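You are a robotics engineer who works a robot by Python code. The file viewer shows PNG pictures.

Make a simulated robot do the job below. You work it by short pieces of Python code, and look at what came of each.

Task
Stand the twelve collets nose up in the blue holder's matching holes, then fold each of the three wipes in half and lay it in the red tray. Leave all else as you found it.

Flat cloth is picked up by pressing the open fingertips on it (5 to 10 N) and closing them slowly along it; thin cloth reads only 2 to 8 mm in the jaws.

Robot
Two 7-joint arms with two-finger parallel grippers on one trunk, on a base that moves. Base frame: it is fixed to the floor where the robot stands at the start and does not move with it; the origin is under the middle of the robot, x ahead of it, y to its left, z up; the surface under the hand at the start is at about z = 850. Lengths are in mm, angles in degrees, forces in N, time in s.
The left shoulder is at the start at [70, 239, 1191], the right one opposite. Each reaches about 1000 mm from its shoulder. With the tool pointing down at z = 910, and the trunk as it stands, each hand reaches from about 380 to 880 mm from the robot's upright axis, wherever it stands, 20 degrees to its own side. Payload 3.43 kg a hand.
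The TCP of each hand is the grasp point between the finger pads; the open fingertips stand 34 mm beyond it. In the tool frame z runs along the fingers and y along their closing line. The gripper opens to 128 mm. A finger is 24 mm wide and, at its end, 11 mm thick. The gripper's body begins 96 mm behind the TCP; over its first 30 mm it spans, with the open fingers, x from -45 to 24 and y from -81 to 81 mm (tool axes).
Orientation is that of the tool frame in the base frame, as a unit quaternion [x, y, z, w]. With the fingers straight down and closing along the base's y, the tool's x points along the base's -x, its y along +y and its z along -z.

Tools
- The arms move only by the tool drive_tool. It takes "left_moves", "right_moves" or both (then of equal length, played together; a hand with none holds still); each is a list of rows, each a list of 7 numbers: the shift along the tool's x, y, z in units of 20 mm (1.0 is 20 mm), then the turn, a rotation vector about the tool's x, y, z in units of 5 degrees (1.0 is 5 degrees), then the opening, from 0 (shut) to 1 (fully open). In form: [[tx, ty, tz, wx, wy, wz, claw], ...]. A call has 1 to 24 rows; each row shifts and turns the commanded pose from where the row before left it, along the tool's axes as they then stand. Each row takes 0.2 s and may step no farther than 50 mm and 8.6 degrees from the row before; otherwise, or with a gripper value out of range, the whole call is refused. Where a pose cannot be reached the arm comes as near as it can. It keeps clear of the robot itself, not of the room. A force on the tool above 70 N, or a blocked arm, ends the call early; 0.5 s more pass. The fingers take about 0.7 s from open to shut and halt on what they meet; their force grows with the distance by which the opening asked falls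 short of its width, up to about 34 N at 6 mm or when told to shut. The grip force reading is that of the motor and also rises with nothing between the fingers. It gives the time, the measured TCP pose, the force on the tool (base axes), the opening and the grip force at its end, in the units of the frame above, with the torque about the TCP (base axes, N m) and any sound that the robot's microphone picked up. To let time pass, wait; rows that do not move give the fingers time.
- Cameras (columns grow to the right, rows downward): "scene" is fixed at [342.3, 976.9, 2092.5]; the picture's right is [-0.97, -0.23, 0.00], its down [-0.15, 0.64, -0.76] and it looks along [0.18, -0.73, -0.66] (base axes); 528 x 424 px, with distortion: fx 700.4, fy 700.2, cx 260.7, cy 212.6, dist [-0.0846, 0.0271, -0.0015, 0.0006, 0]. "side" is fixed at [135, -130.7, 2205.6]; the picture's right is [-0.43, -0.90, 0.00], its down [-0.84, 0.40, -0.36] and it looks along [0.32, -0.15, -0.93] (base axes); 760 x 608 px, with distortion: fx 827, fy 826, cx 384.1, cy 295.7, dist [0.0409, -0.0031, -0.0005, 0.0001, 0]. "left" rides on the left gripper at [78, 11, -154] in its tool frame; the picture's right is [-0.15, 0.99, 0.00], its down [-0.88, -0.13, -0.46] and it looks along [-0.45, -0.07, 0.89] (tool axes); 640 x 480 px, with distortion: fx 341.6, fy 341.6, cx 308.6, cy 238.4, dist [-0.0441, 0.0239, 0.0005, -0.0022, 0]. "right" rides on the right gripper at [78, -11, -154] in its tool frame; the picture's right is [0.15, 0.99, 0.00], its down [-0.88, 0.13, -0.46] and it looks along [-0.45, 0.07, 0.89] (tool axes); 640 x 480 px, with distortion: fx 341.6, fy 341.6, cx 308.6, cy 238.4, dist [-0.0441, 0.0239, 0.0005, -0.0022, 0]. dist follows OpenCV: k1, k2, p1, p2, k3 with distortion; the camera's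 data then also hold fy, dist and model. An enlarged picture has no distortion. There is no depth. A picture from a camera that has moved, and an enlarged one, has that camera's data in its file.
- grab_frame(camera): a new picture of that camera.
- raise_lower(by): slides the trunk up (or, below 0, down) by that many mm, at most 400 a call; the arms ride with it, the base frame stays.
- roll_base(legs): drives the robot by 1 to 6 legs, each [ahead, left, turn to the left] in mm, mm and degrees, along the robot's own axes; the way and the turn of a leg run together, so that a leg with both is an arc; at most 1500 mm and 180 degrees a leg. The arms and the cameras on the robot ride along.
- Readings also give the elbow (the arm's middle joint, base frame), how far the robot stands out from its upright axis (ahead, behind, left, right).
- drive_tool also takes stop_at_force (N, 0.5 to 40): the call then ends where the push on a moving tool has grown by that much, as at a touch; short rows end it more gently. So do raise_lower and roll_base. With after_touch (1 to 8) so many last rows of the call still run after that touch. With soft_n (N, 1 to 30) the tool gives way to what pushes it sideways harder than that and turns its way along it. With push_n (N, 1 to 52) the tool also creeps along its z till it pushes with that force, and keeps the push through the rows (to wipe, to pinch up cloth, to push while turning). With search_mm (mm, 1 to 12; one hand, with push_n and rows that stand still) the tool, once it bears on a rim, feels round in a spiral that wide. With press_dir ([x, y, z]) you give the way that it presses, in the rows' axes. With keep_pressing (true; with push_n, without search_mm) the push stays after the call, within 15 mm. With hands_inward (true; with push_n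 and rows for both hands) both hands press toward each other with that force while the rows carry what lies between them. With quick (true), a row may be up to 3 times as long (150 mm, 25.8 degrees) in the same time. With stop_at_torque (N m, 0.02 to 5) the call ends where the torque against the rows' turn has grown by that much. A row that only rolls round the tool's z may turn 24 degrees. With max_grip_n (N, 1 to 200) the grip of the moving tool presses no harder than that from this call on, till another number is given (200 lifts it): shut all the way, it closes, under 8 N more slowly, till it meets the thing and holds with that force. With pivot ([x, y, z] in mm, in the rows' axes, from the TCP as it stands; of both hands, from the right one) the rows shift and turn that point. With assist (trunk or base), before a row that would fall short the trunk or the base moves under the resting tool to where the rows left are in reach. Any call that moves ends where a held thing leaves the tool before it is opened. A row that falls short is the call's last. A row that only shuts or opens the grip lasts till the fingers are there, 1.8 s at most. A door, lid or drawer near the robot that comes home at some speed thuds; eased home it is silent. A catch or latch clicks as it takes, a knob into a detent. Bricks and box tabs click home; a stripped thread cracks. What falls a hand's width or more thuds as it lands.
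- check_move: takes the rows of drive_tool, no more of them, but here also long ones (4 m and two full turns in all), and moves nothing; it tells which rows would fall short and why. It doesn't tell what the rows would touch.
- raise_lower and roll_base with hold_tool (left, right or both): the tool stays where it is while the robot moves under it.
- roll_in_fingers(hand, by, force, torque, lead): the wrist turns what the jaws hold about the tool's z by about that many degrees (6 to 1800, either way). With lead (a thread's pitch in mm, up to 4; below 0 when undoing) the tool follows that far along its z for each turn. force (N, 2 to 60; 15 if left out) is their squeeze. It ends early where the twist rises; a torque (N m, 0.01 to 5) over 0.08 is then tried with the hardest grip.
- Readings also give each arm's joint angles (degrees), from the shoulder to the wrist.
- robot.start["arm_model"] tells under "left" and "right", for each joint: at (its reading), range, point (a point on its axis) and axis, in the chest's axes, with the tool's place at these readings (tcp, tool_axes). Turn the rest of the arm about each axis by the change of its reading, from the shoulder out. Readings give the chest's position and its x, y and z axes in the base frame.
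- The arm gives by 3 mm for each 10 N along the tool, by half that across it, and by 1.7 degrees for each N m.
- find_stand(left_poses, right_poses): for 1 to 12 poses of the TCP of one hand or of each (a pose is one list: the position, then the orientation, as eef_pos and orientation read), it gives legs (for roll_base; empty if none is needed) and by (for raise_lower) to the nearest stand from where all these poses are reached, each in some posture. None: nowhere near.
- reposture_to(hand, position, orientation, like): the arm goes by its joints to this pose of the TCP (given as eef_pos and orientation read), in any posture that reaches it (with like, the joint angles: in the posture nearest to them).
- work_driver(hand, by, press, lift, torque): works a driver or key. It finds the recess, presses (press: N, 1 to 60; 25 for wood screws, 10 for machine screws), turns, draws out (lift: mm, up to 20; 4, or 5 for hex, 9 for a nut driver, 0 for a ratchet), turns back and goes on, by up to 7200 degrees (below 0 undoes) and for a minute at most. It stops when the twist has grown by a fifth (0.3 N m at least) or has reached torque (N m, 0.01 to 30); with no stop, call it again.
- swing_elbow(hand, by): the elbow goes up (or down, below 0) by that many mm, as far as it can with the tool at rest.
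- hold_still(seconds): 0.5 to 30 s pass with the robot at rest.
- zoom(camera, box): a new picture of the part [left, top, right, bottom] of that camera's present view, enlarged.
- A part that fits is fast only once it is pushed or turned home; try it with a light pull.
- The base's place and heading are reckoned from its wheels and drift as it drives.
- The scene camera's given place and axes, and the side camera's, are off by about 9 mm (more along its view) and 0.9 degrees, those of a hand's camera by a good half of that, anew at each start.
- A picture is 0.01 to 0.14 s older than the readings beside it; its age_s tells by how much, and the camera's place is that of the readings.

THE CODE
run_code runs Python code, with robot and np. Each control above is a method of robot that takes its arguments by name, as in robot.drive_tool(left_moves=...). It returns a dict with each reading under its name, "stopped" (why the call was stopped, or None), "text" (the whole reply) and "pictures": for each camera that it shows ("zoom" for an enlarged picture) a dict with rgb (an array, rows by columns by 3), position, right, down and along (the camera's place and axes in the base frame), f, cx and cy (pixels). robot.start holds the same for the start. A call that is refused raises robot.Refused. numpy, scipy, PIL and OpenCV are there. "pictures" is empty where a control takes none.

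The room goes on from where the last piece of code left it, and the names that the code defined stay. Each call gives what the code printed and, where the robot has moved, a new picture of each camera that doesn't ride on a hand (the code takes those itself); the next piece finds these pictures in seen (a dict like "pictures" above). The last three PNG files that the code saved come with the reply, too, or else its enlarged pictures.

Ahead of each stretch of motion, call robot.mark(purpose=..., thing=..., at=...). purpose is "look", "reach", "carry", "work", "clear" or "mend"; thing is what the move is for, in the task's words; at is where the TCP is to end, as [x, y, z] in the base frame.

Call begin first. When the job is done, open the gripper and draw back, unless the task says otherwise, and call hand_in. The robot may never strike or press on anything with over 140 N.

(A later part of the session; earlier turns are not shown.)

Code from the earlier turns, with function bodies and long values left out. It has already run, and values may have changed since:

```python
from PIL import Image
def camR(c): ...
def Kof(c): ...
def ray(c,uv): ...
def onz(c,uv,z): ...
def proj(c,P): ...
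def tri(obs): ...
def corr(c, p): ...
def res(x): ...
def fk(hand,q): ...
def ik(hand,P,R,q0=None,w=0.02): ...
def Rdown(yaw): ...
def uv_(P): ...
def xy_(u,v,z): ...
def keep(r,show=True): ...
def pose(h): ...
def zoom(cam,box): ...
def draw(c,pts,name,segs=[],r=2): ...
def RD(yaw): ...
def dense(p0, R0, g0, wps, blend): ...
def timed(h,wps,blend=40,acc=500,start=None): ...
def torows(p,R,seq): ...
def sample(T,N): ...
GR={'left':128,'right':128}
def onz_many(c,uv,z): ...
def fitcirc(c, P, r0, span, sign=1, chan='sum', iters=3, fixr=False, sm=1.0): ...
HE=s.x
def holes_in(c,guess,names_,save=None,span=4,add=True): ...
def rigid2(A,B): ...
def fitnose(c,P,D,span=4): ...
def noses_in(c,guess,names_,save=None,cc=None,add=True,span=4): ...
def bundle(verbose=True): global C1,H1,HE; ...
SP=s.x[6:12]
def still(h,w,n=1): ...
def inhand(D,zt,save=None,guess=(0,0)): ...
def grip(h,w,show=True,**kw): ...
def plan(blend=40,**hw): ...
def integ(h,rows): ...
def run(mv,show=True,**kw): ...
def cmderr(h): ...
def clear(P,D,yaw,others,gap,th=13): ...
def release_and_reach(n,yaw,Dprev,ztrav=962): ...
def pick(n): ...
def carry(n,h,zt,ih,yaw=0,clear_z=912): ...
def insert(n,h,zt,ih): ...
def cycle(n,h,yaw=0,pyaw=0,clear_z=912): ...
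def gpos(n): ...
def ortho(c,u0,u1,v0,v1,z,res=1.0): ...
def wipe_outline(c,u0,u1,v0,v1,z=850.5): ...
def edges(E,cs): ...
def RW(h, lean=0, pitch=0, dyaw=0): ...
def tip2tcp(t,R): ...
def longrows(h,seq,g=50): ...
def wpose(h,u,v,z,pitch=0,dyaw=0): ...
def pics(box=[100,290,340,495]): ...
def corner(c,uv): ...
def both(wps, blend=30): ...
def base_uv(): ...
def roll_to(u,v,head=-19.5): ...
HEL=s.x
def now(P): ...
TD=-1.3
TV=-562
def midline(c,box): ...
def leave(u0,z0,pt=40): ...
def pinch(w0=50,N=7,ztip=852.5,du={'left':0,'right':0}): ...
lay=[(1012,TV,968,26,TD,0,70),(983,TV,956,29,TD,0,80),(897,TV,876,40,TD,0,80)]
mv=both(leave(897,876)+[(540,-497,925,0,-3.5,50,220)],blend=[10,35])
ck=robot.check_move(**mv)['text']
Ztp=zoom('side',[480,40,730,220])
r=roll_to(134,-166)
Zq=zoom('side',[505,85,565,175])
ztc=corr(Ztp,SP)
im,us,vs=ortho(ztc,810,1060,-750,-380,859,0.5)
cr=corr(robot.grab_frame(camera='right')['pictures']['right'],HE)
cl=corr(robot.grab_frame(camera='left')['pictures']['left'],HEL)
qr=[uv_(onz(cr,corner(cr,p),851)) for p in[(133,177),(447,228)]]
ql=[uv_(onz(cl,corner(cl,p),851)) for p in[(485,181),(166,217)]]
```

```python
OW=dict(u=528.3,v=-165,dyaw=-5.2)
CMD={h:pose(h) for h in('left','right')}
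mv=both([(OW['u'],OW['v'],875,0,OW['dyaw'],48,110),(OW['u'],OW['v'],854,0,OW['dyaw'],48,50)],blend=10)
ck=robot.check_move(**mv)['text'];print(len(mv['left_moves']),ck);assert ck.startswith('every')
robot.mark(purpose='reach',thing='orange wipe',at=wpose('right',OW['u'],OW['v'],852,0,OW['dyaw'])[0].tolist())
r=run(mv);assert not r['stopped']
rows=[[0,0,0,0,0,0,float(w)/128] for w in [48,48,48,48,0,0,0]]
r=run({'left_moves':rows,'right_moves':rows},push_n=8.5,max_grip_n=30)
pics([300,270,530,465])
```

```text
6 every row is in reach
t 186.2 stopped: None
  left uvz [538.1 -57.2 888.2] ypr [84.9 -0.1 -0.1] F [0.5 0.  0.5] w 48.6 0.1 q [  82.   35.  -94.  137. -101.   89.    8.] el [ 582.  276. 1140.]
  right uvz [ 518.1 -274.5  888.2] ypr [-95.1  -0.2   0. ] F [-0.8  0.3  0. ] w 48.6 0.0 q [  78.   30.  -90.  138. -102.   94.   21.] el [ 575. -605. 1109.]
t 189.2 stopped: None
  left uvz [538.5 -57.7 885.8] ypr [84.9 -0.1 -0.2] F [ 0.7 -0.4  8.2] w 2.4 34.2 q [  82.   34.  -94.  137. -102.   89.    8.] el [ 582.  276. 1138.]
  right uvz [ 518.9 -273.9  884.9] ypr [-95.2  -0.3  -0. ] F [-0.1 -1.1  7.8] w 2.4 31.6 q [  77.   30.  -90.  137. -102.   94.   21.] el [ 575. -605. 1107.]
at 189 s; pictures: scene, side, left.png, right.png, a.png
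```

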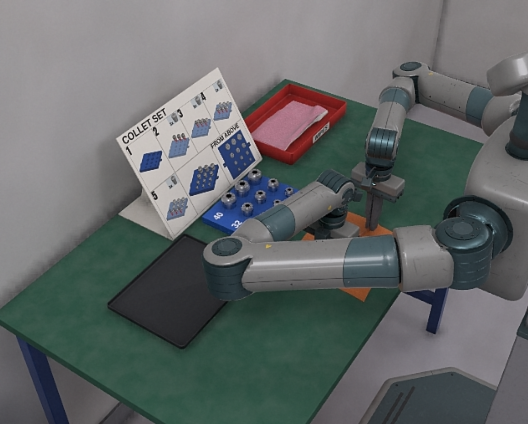

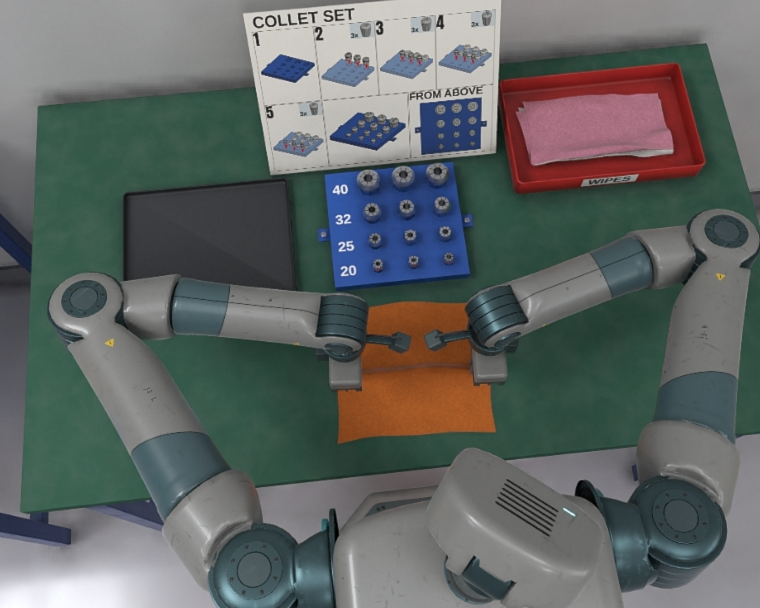

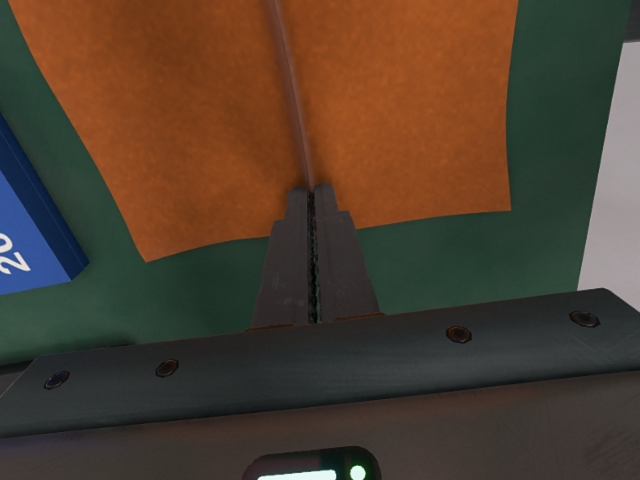

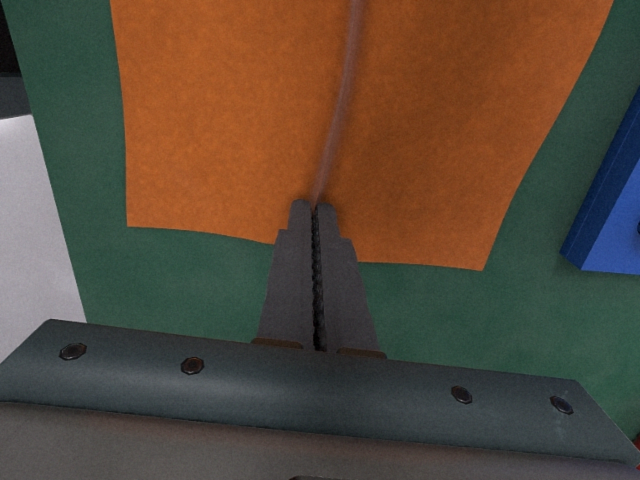

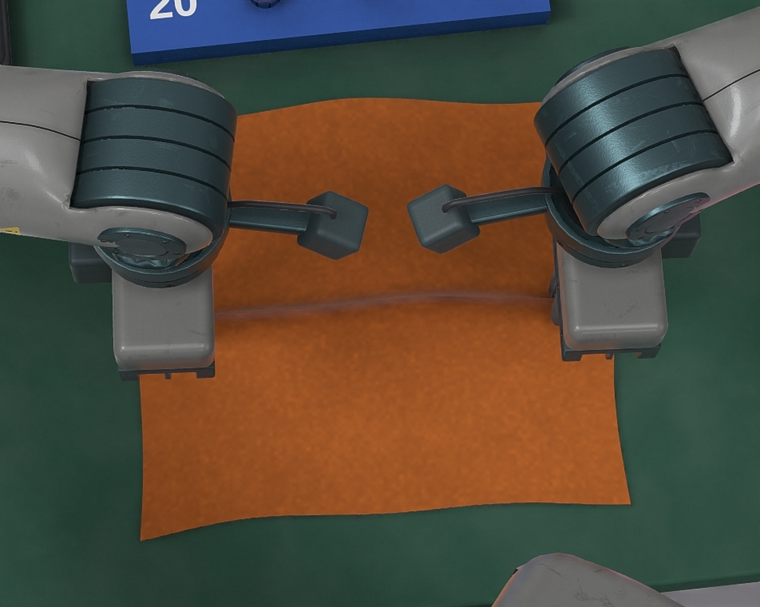

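```python
cr=corr(robot.grab_frame(camera='right')['pictures']['right'],HE);cl=corr(robot.grab_frame(camera='left')['pictures']['left'],HEL)
dd=[]
for h,c,ps in (('right',cr,[(127,226),(482,270)]),('left',cl,[(511,210),(146,262)])):
    P,R=pose(h);q=[R.T@(onz(c,corner(c,p),851)-P) for p in ps];print(h,q);dd.append(abs(q[1][1])-abs(q[0][1]))
print('far minus near',dd)
assert max(np.abs(dd))<13
CMD={h:(pose(h)[0]-[0,0,2],pose(h)[1]) for h in('left','right')}
mv=both([(534,OW['v'],915,0,-5,0,110),(585,OW['v']-15,1035,0,-1.3,0,130)],blend=40)
ck=robot.check_move(**mv)['text'];print(len(mv['left_moves']),ck);assert ck.startswith('every')
robot.mark(purpose='work',thing='orange wipe',at=wpose('right',585,OW['v']-15,1035,0,-1.3)[0].tolist())
r=run(mv);assert not r['stopped'];print(cmderr('left'),cmderr('right'))
robot.mark(purpose='carry',thing='orange wipe',at=wpose('right',894,TV,882,40,TD)[0].tolist())
r=roll_to(140,-502)
pics([480,40,730,220])
```

```text
right [array([ -21.1, -111.6,   34. ]), array([-18.2, 114.1,  33.9])]
left [array([-23.4, 116.9,  34.4]), array([ -24.8, -111.8,   35.3])]
far minus near [np.float64(2.5687245218485657), np.float64(-5.159207098512283)]
10 every row is in reach
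t 191.8 stopped: None
  left uvz [ 588.1  -70.8 1068. ] ypr [88.4  0.4  0.2] F [ 0.  -1.6 -0.2] w 2.4 33.6 q [100.  33. -81. 126. -75.  96.   4.] el [ 585.  266. 1260.]
  right uvz [ 581.4 -290.3 1067.9] ypr [-91.3   0.1  -0.2] F [ 0.   2.1 -0.8] w 2.4 32.3 q [ 96.  33. -77. 126. -76.  99.   6.] el [ 571. -622. 1243.]
(array([ 0.7,  0.2, -1. ]), array([-0.4,  0.2, -0.3])) (array([-1.1, -1.4, -1.1]), array([ 0.1,  0.2, -0. ]))
t 194.5 stopped: None
  left uvz [ 591.9 -399.4 1068. ] ypr [88.2  0.4  0.2] F [-0.5 -1.6  0.3] w 2.4 33.9 q [100.  33. -81. 126. -75.  96.   4.] el [ 590.  -62. 1260.]
  right uvz [ 585.3 -619.1 1067.6] ypr [-91.5   0.6  -0.1] F [-0.2  2.1 -0.5] w 2.4 32.2 q [ 96.  33. -77. 127. -76.  99.   6.] el [ 573. -953. 1242.]
base (array([ 140. , -499.7]), -20.1)
at 195 s; pictures: scene, side, left.png, right.png, a.png
```

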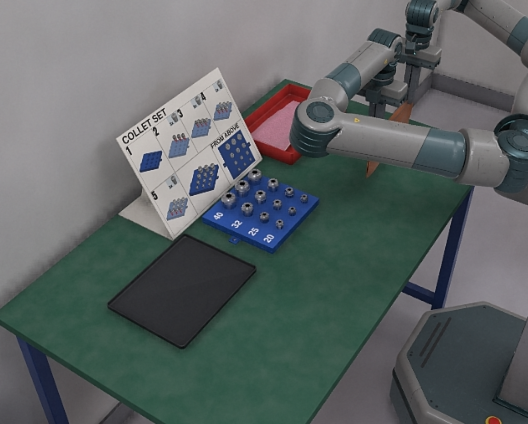

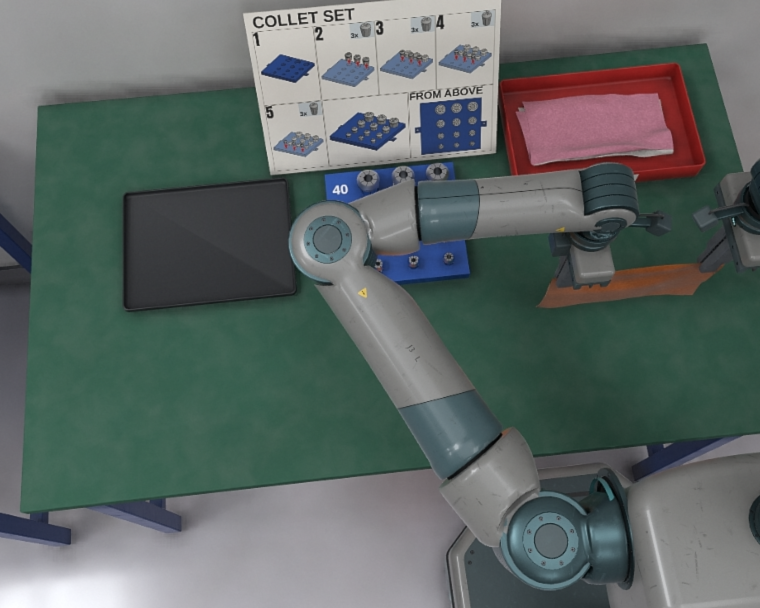

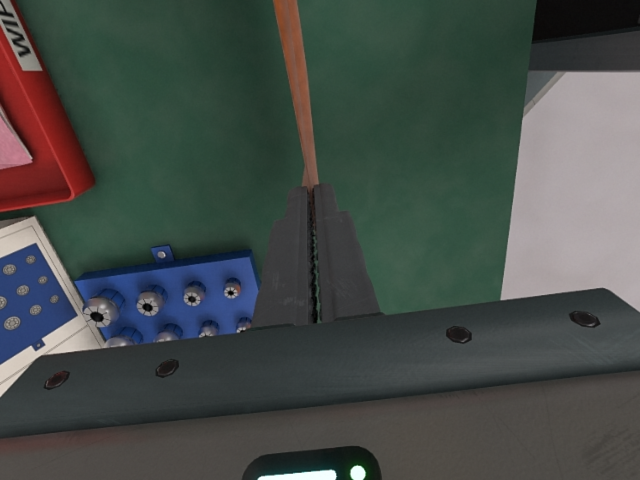

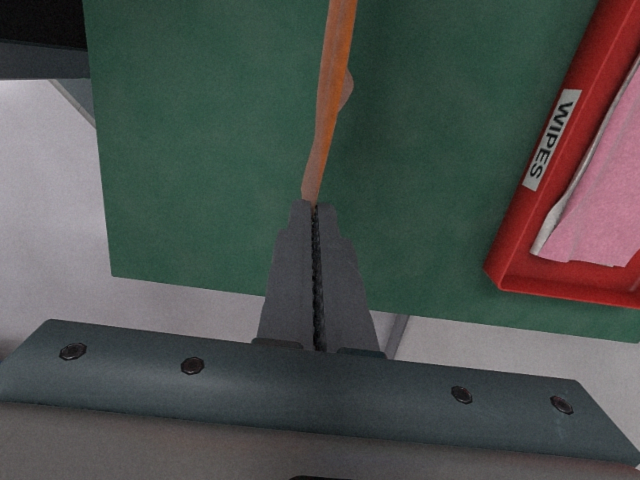

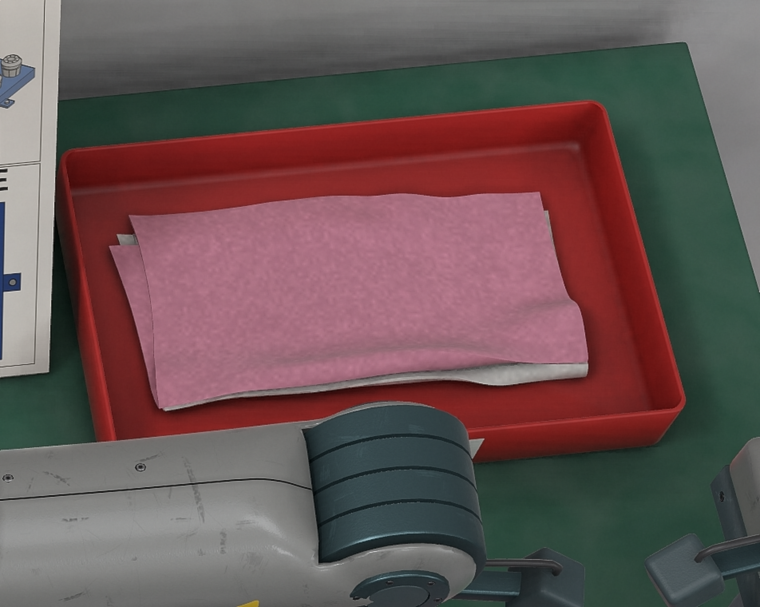

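```python
cr=corr(robot.grab_frame(camera='right')['pictures']['right'],HE);cl=corr(robot.grab_frame(camera='left')['pictures']['left'],HEL)
q=uv_(onz(cr,(499,288),898));q2=uv_(onz(cl,(233,290),886.1));print(q,'was [822.5 -727]',q2,'was [709.2 -249.3]')
DU=((q[0]-822.5)+(q2[0]-709.2))/2;DV=((q[1]+727)+(q2[1]+249.3))/2;print(DU,DV);assert abs(DU)<12 and abs(DV)<15
TV=-562+DV;HALF=108.5
CMD={h:pose(h) for h in('left','right')}
appr=[(800,TV+12,1050,15,TD,0,200),(1008+DU,TV,1042,25,TD,0,170),(1010+DU,TV,997,25,TD,0,90)]
mv=both(appr,blend=[80,30])
ck=robot.check_move(**mv)['text'];print(len(mv['left_moves']),ck);assert ck.startswith('every')
r=run(mv);print(cmderr('left'),cmderr('right'))
Image.fromarray(zoom('scene',[225,75,313,150])['rgb']).save('a.png');Image.fromarray(zoom('side',[540,20,700,140])['rgb']).save('b.png')
cl=corr(robot.grab_frame(camera='left')['pictures']['left'],HEL);Image.fromarray(cl['rgb']).save('left.png')
```

```text
[ 819.5 -730.9  898. ] was [822.5 -727] [ 711.1 -250.   886.1] was [709.2 -249.3]
-0.5495068052567262 -2.304662827410681
15 every row is in reach
t 199.3 stopped: None
  left uvz [ 997.3 -454.6 1027.7] ypr [ 88.6   0.  -24.9] F [-0.7  0.9  0.3] w 2.4 33.8 q [  94.   10.  -88.   57. -107.   77.  -42.] el [ 642. -224. 1221.]
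  right uvz [ 993.2 -671.2 1028.6] ypr [-91.4  -0.2  25.2] F [-2.3 -0.2  0.7] w 2.4 31.8 q [  91.   20.  -83.   63. -110.   79.  -46.] el [ 615. -866. 1207.]
(array([-0.2,  0.9, -0.1]), array([-0. ,  0.1, -0.1])) (array([0.5, 1.3, 0.8]), array([-0.2, -0.2, -0.1]))
at 200 s; pictures: scene, side, a.png, b.png, left.png
```

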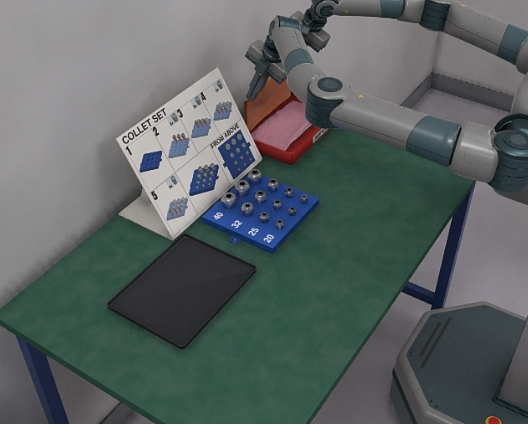

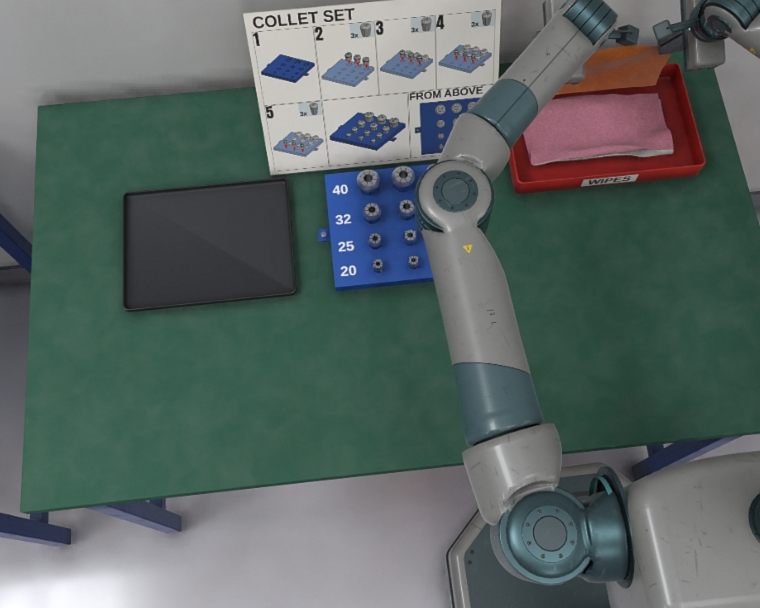

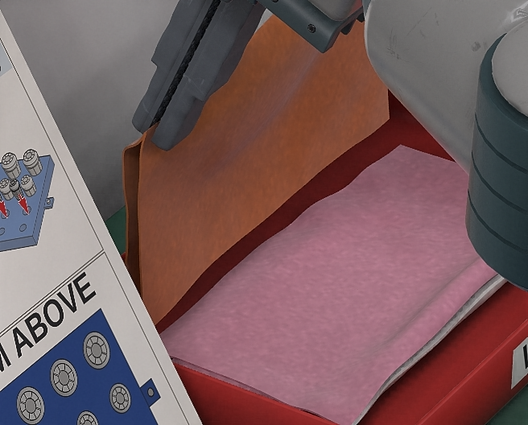

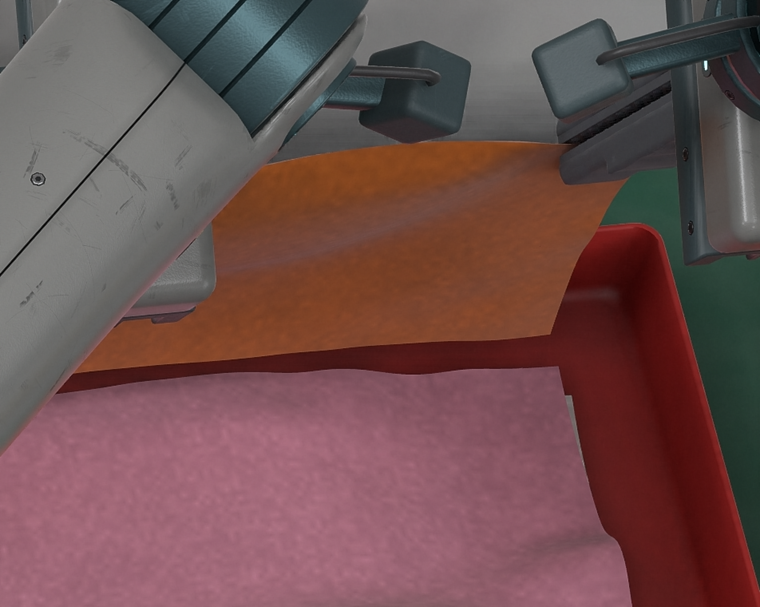

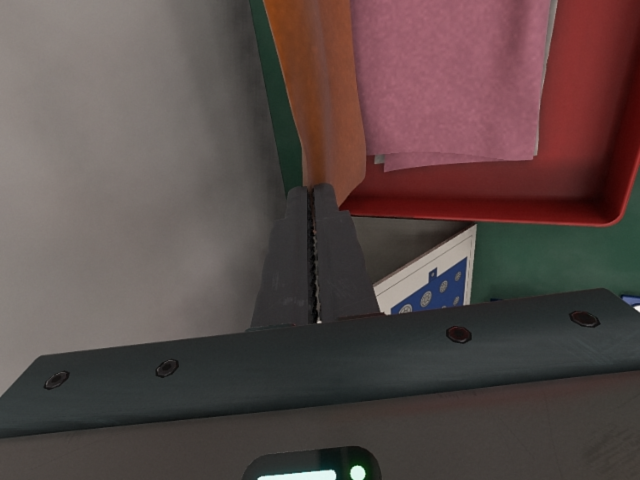

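```python
a=zoom('right',[200,0,420,260]);b=zoom('left',[220,0,440,260])
```

```text
at 200 s; pictures: 297_zoom.png, 298_zoom.png
```

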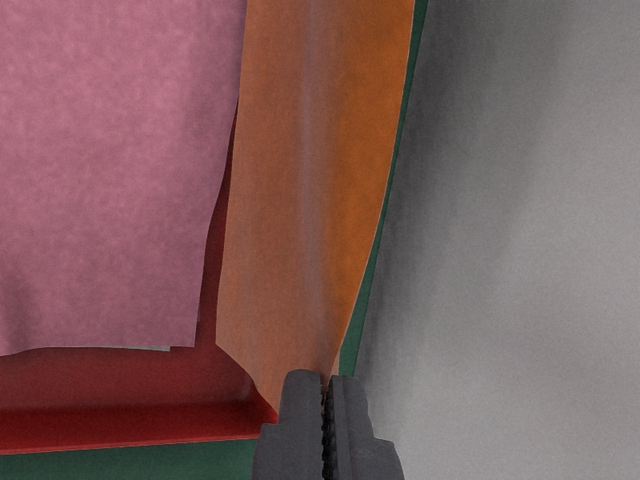

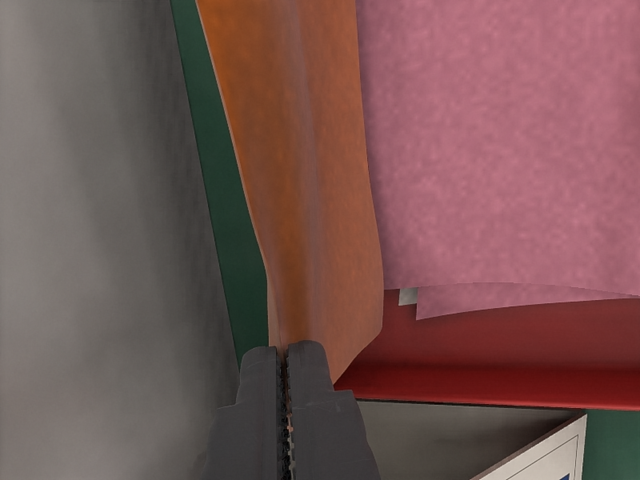

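```python
lay=[(1006,TV,975,26,TD,0,70),(977,TV,963,29,TD,0,80),(889,TV,883,40,TD,0,80)]
mv=both(lay,blend=12)
ck=robot.check_move(**mv)['text'];print(ck);assert ck.startswith('every')
r=run(mv);print(cmderr('left'),cmderr('right'))
pics([480,20,730,220])
```

```text
every row is in reach
t 202.7 stopped: None
  left uvz [ 868.4 -454.8  909.8] ypr [ 88.7   0.1 -39.8] F [-0.3  0.9  0.3] w 2.4 33.9 q [  84.   23.  -98.  101. -138.   76.   -3.] el [ 622. -129. 1149.]
  right uvz [ 865.1 -672.1  910.4] ypr [-91.2  -0.1  40. ] F [-2.7 -0.5 -0.2] w 2.4 31.8 q [  78.   36.  -90.  106. -140.   75.  -13.] el [ 558. -970. 1120.]
(array([-1.3,  0.5,  0.8]), array([-0.1,  0.2, -0. ])) (array([0.5, 0.2, 1.4]), array([-0.1,  0. ,  0.1]))
at 203 s; pictures: scene, side, left.png, right.png, a.png
```

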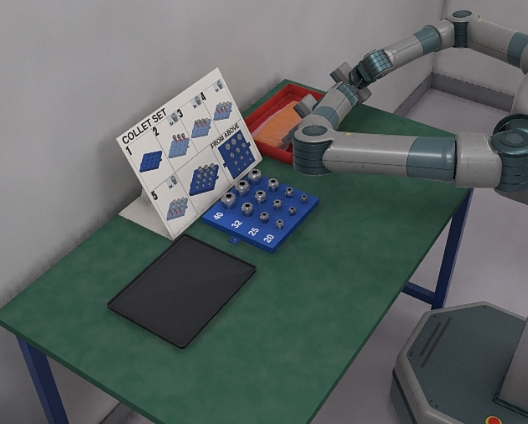

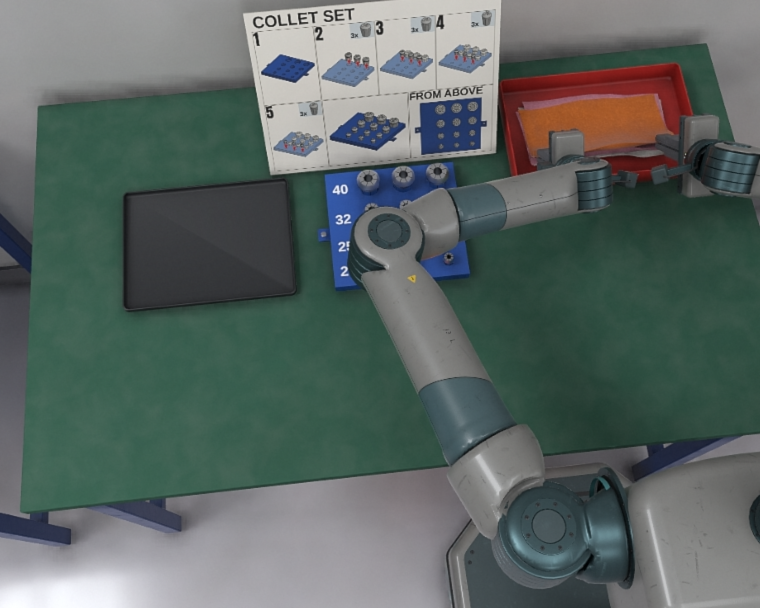

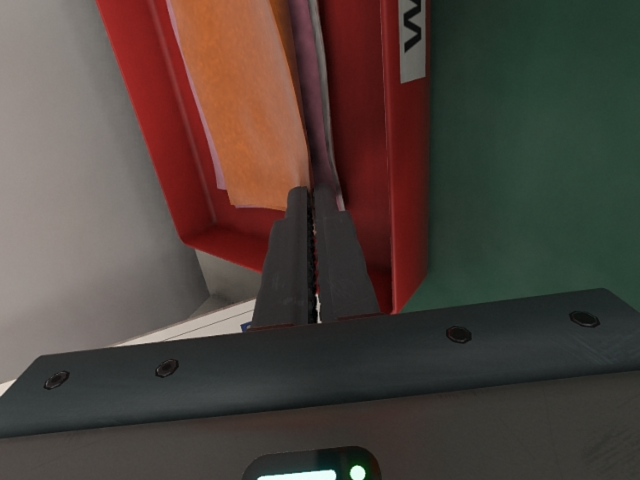

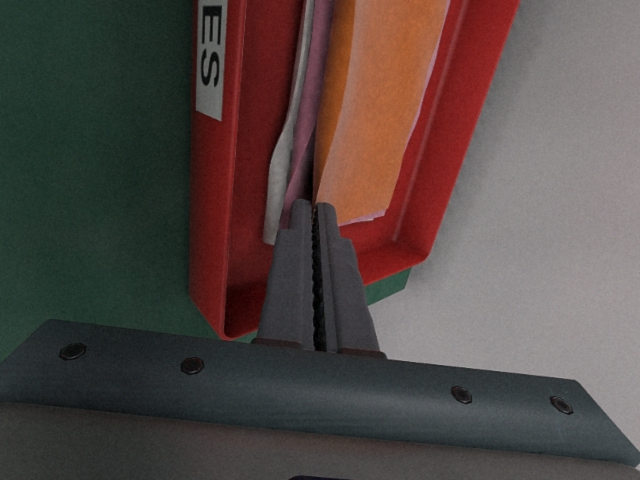

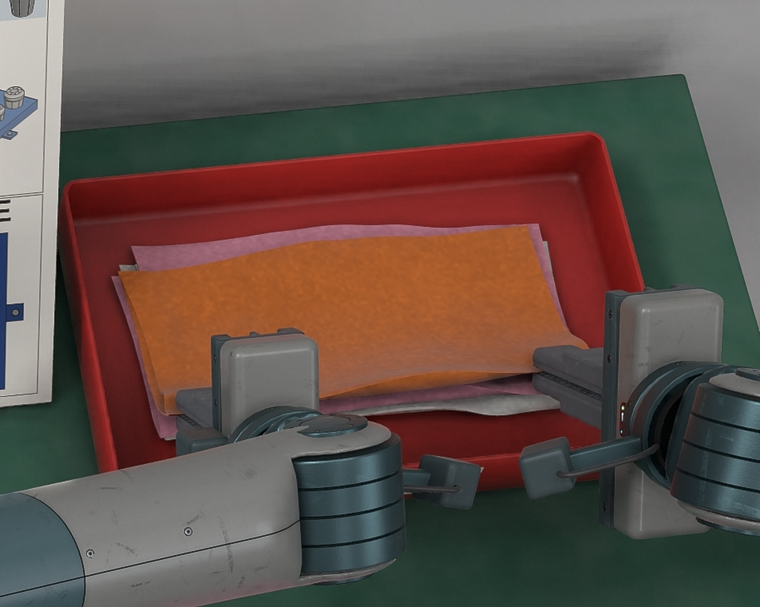

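```python
GR['left']=GR['right']=14
mv=both(leave(889,883)+[(580,-530,1010,0,TD,128,200)],blend=[10,35])
ck=robot.check_move(**mv)['text'];print(len(mv['left_moves']),ck);assert ck.startswith('every')
robot.mark(purpose='clear',thing='orange wipe',at=wpose('right',580,-530,1010,0,TD)[0].tolist())
r=run({h+'_moves':still(h,14) for h in('left','right')},show=False);print(r['stopped'])
r=run(mv)
Zto=zoom('side',[490,55,715,200]);Image.fromarray(Zto['rgb']).save('a.png')
Image.fromarray(zoom('scene',[243,80,348,165])['rgb']).save('b.png')
Image.fromarray(zoom('scene',[200,160,320,255])['rgb']).save('c.png')
```

```text
13 every row is in reach
None
t 206.4 stopped: None
  left uvz [ 581.6 -420.5 1044.2] ypr [88.5  0.   0. ] F [0.6 0.3 0.4] w 128.1 0.0 q [ 96.  30. -82. 128. -79.  96.   9.] el [ 604.  -86. 1242.]
  right uvz [ 578.  -638.9 1044.3] ypr [-91.1  -0.    0.3] F [-0.7  0.5 -0.5] w 128.1 0.0 q [ 93.  36. -77. 130. -79.  99.   5.] el [ 565. -970. 1222.]
at 206 s; pictures: scene, side, a.png, b.png, c.png
```

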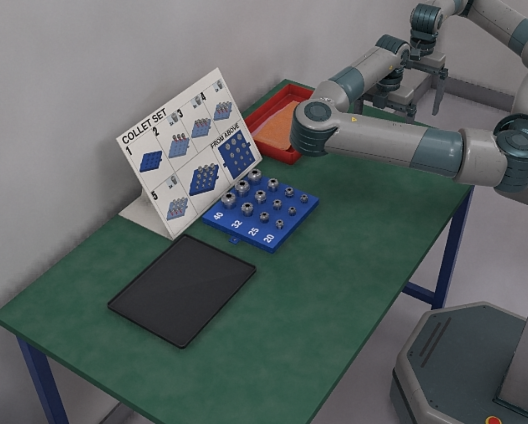

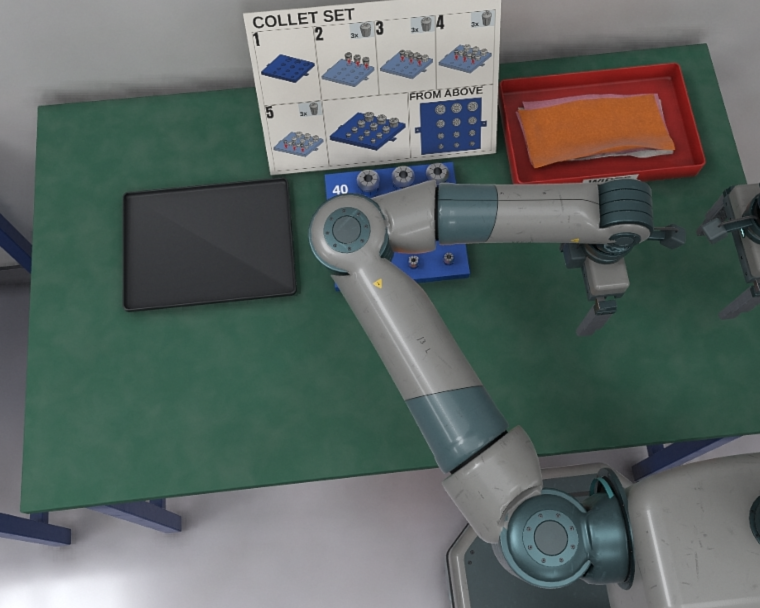

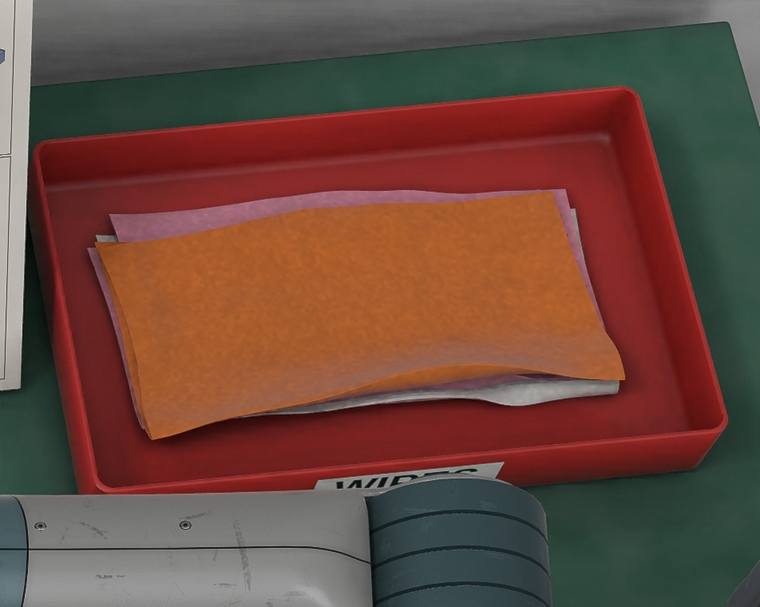

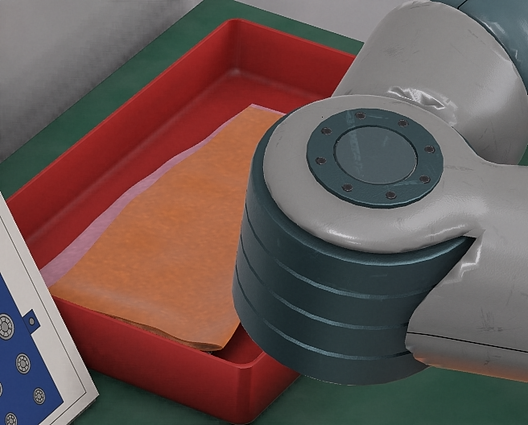

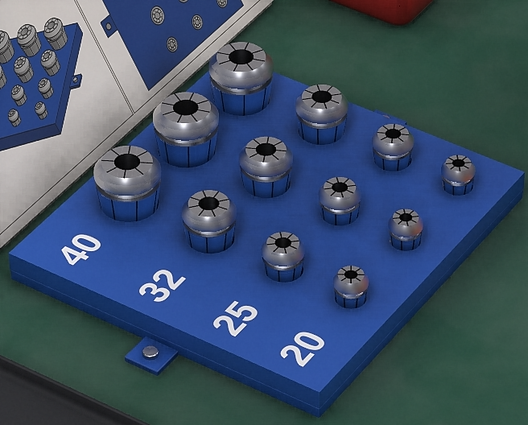

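```python
Zr=zoom('right',[460,0,640,300]);Zl=zoom('left',[0,0,180,240])
Image.fromarray(Zr['rgb']).save('a.png');Image.fromarray(Zl['rgb']).save('b.png')
Zs2=zoom('side',[570,115,690,175]);Image.fromarray(Zs2['rgb']).save('c.png')
```

```text
at 206 s; pictures: a.png, b.png, c.png
```

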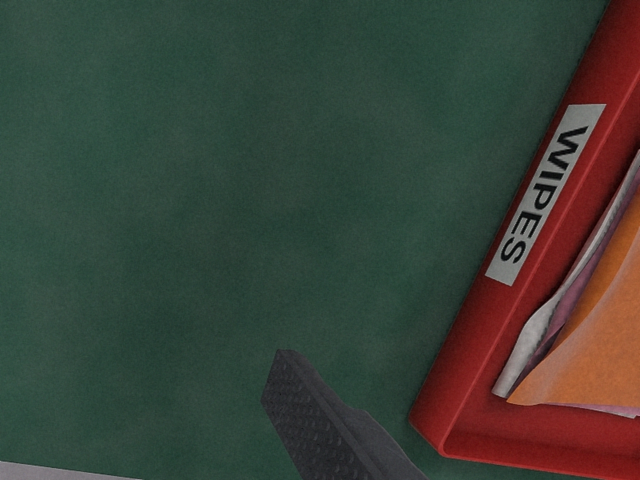

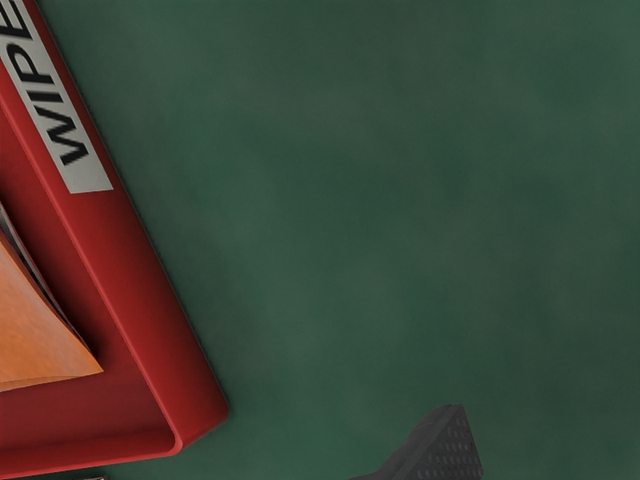

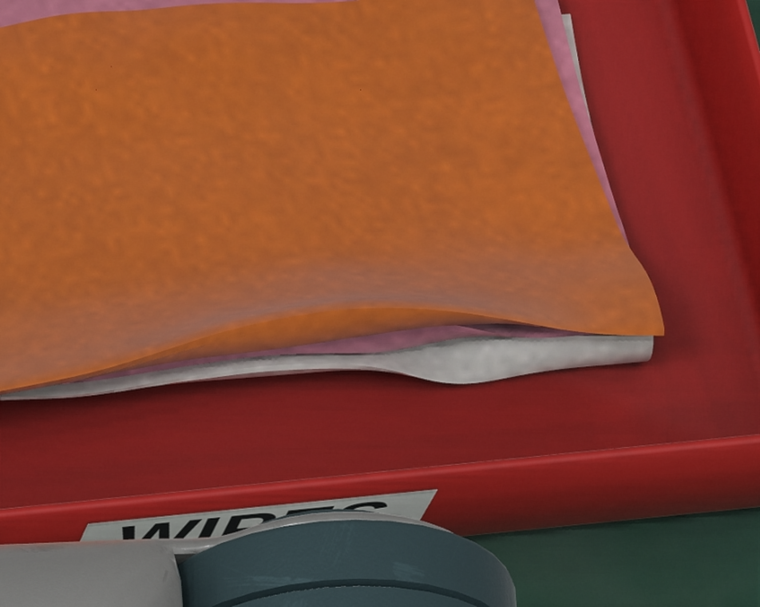

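```python
cs=corr(Zs2,SP);crr=corr(Zr,HE)
# tie both cameras together at the tray's near right corner
zo=corr(Zto,SP);a_=onz(zo,(724,427),898);b_=onz(crr,(444,454),898);sh_=b_-a_;print(uv_(a_),uv_(b_))
pts=[]
for uv in [(250,318),(380,305),(480,312),(664,335)]:
    for zz in (860,870,880,890,900):
        q=onz(cs,uv,zz)+sh_;p=proj(crr,q)[0];pts.append(p);print(uv,zz,uv_(q),p)
draw(Zr,pts,'a.png',r=1.2);Image.open('a.png').crop((440,150,640,450)).resize((800,1200),Image.LANCZOS).save('a.png')
```

```text
[ 820.8 -726.4  898. ] [ 821.6 -730.9  898. ]
(250, 318) 860 [ 896.7 -586.1  860. ] [619.1 243.3]
(250, 318) 870 [ 891.2 -582.4  870. ] [628.6 239.6]
(250, 318) 880 [ 885.8 -578.6  880. ] [638.7 235.5]
(250, 318) 890 [ 880.3 -574.9  890. ] [649.5 231.2]
(250, 318) 900 [ 874.9 -571.2  900. ] [661.2 226.5]
(380, 305) 860 [ 896.2 -624.5  860. ] [585.5 301.2]
(380, 305) 870 [ 890.7 -620.5  870. ] [593.6 299. ]
(380, 305) 880 [ 885.3 -616.4  880. ] [602.3 296.7]
(380, 305) 890 [ 879.8 -612.4  890. ] [611.6 294.3]
(380, 305) 900 [ 874.4 -608.4  900. ] [621.6 291.7]
(480, 312) 860 [ 890.2 -652.7  860. ] [555.2 339.4]
(480, 312) 870 [ 884.8 -648.5  870. ] [562.3 338.2]
(480, 312) 880 [ 879.4 -644.3  880. ] [569.9 336.9]
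(480, 312) 890 [ 874. -640.  890.] [578.1 335.6]
(480, 312) 900 [ 868.6 -635.8  900. ] [586.8 334.2]
(664, 335) 860 [ 876.1 -703.8  860. ] [500.8 401.7]
(664, 335) 870 [ 870.8 -699.2  870. ] [506.3 402. ]
(664, 335) 880 [ 865.5 -694.6  880. ] [512.1 402.3]
(664, 335) 890 [ 860.2 -690.   890. ] [518.4 402.6]
(664, 335) 900 [ 854.9 -685.3  900. ] [525. 403.]
at 206 s; pictures: a.png
```

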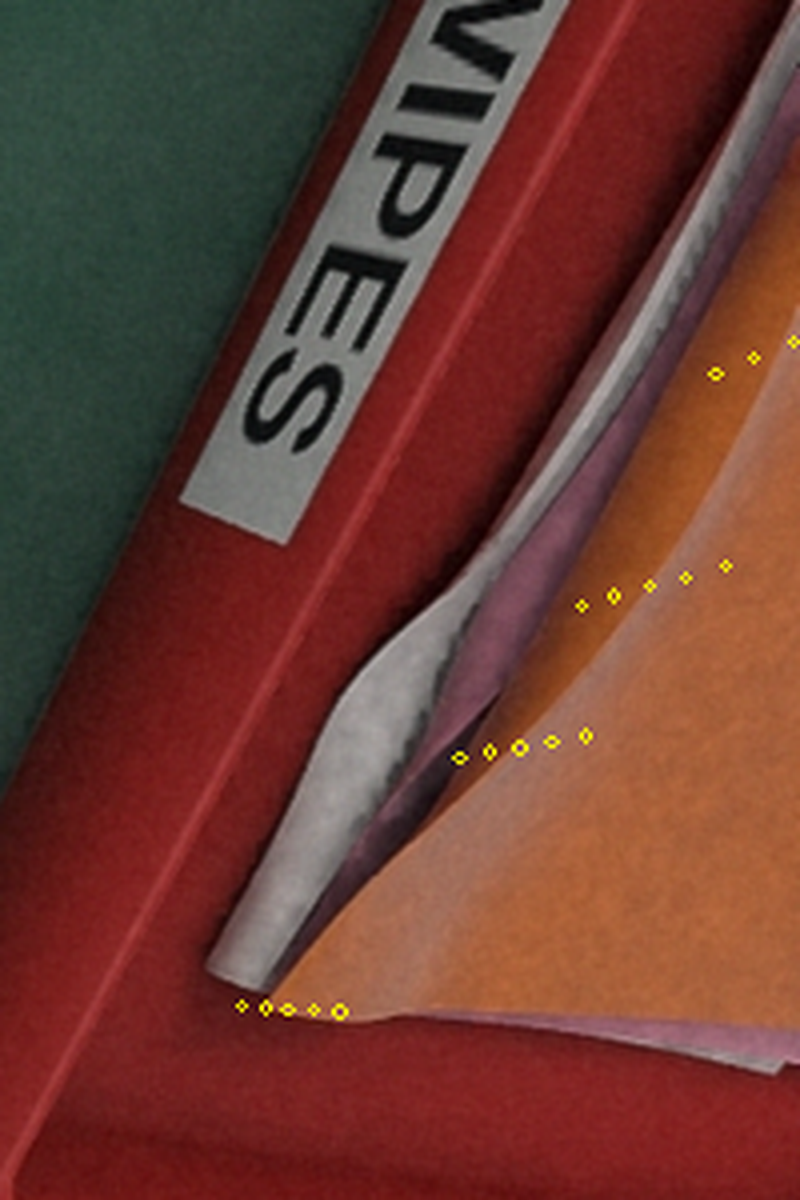

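Request:
hand_in()

```text
Handed in.
```

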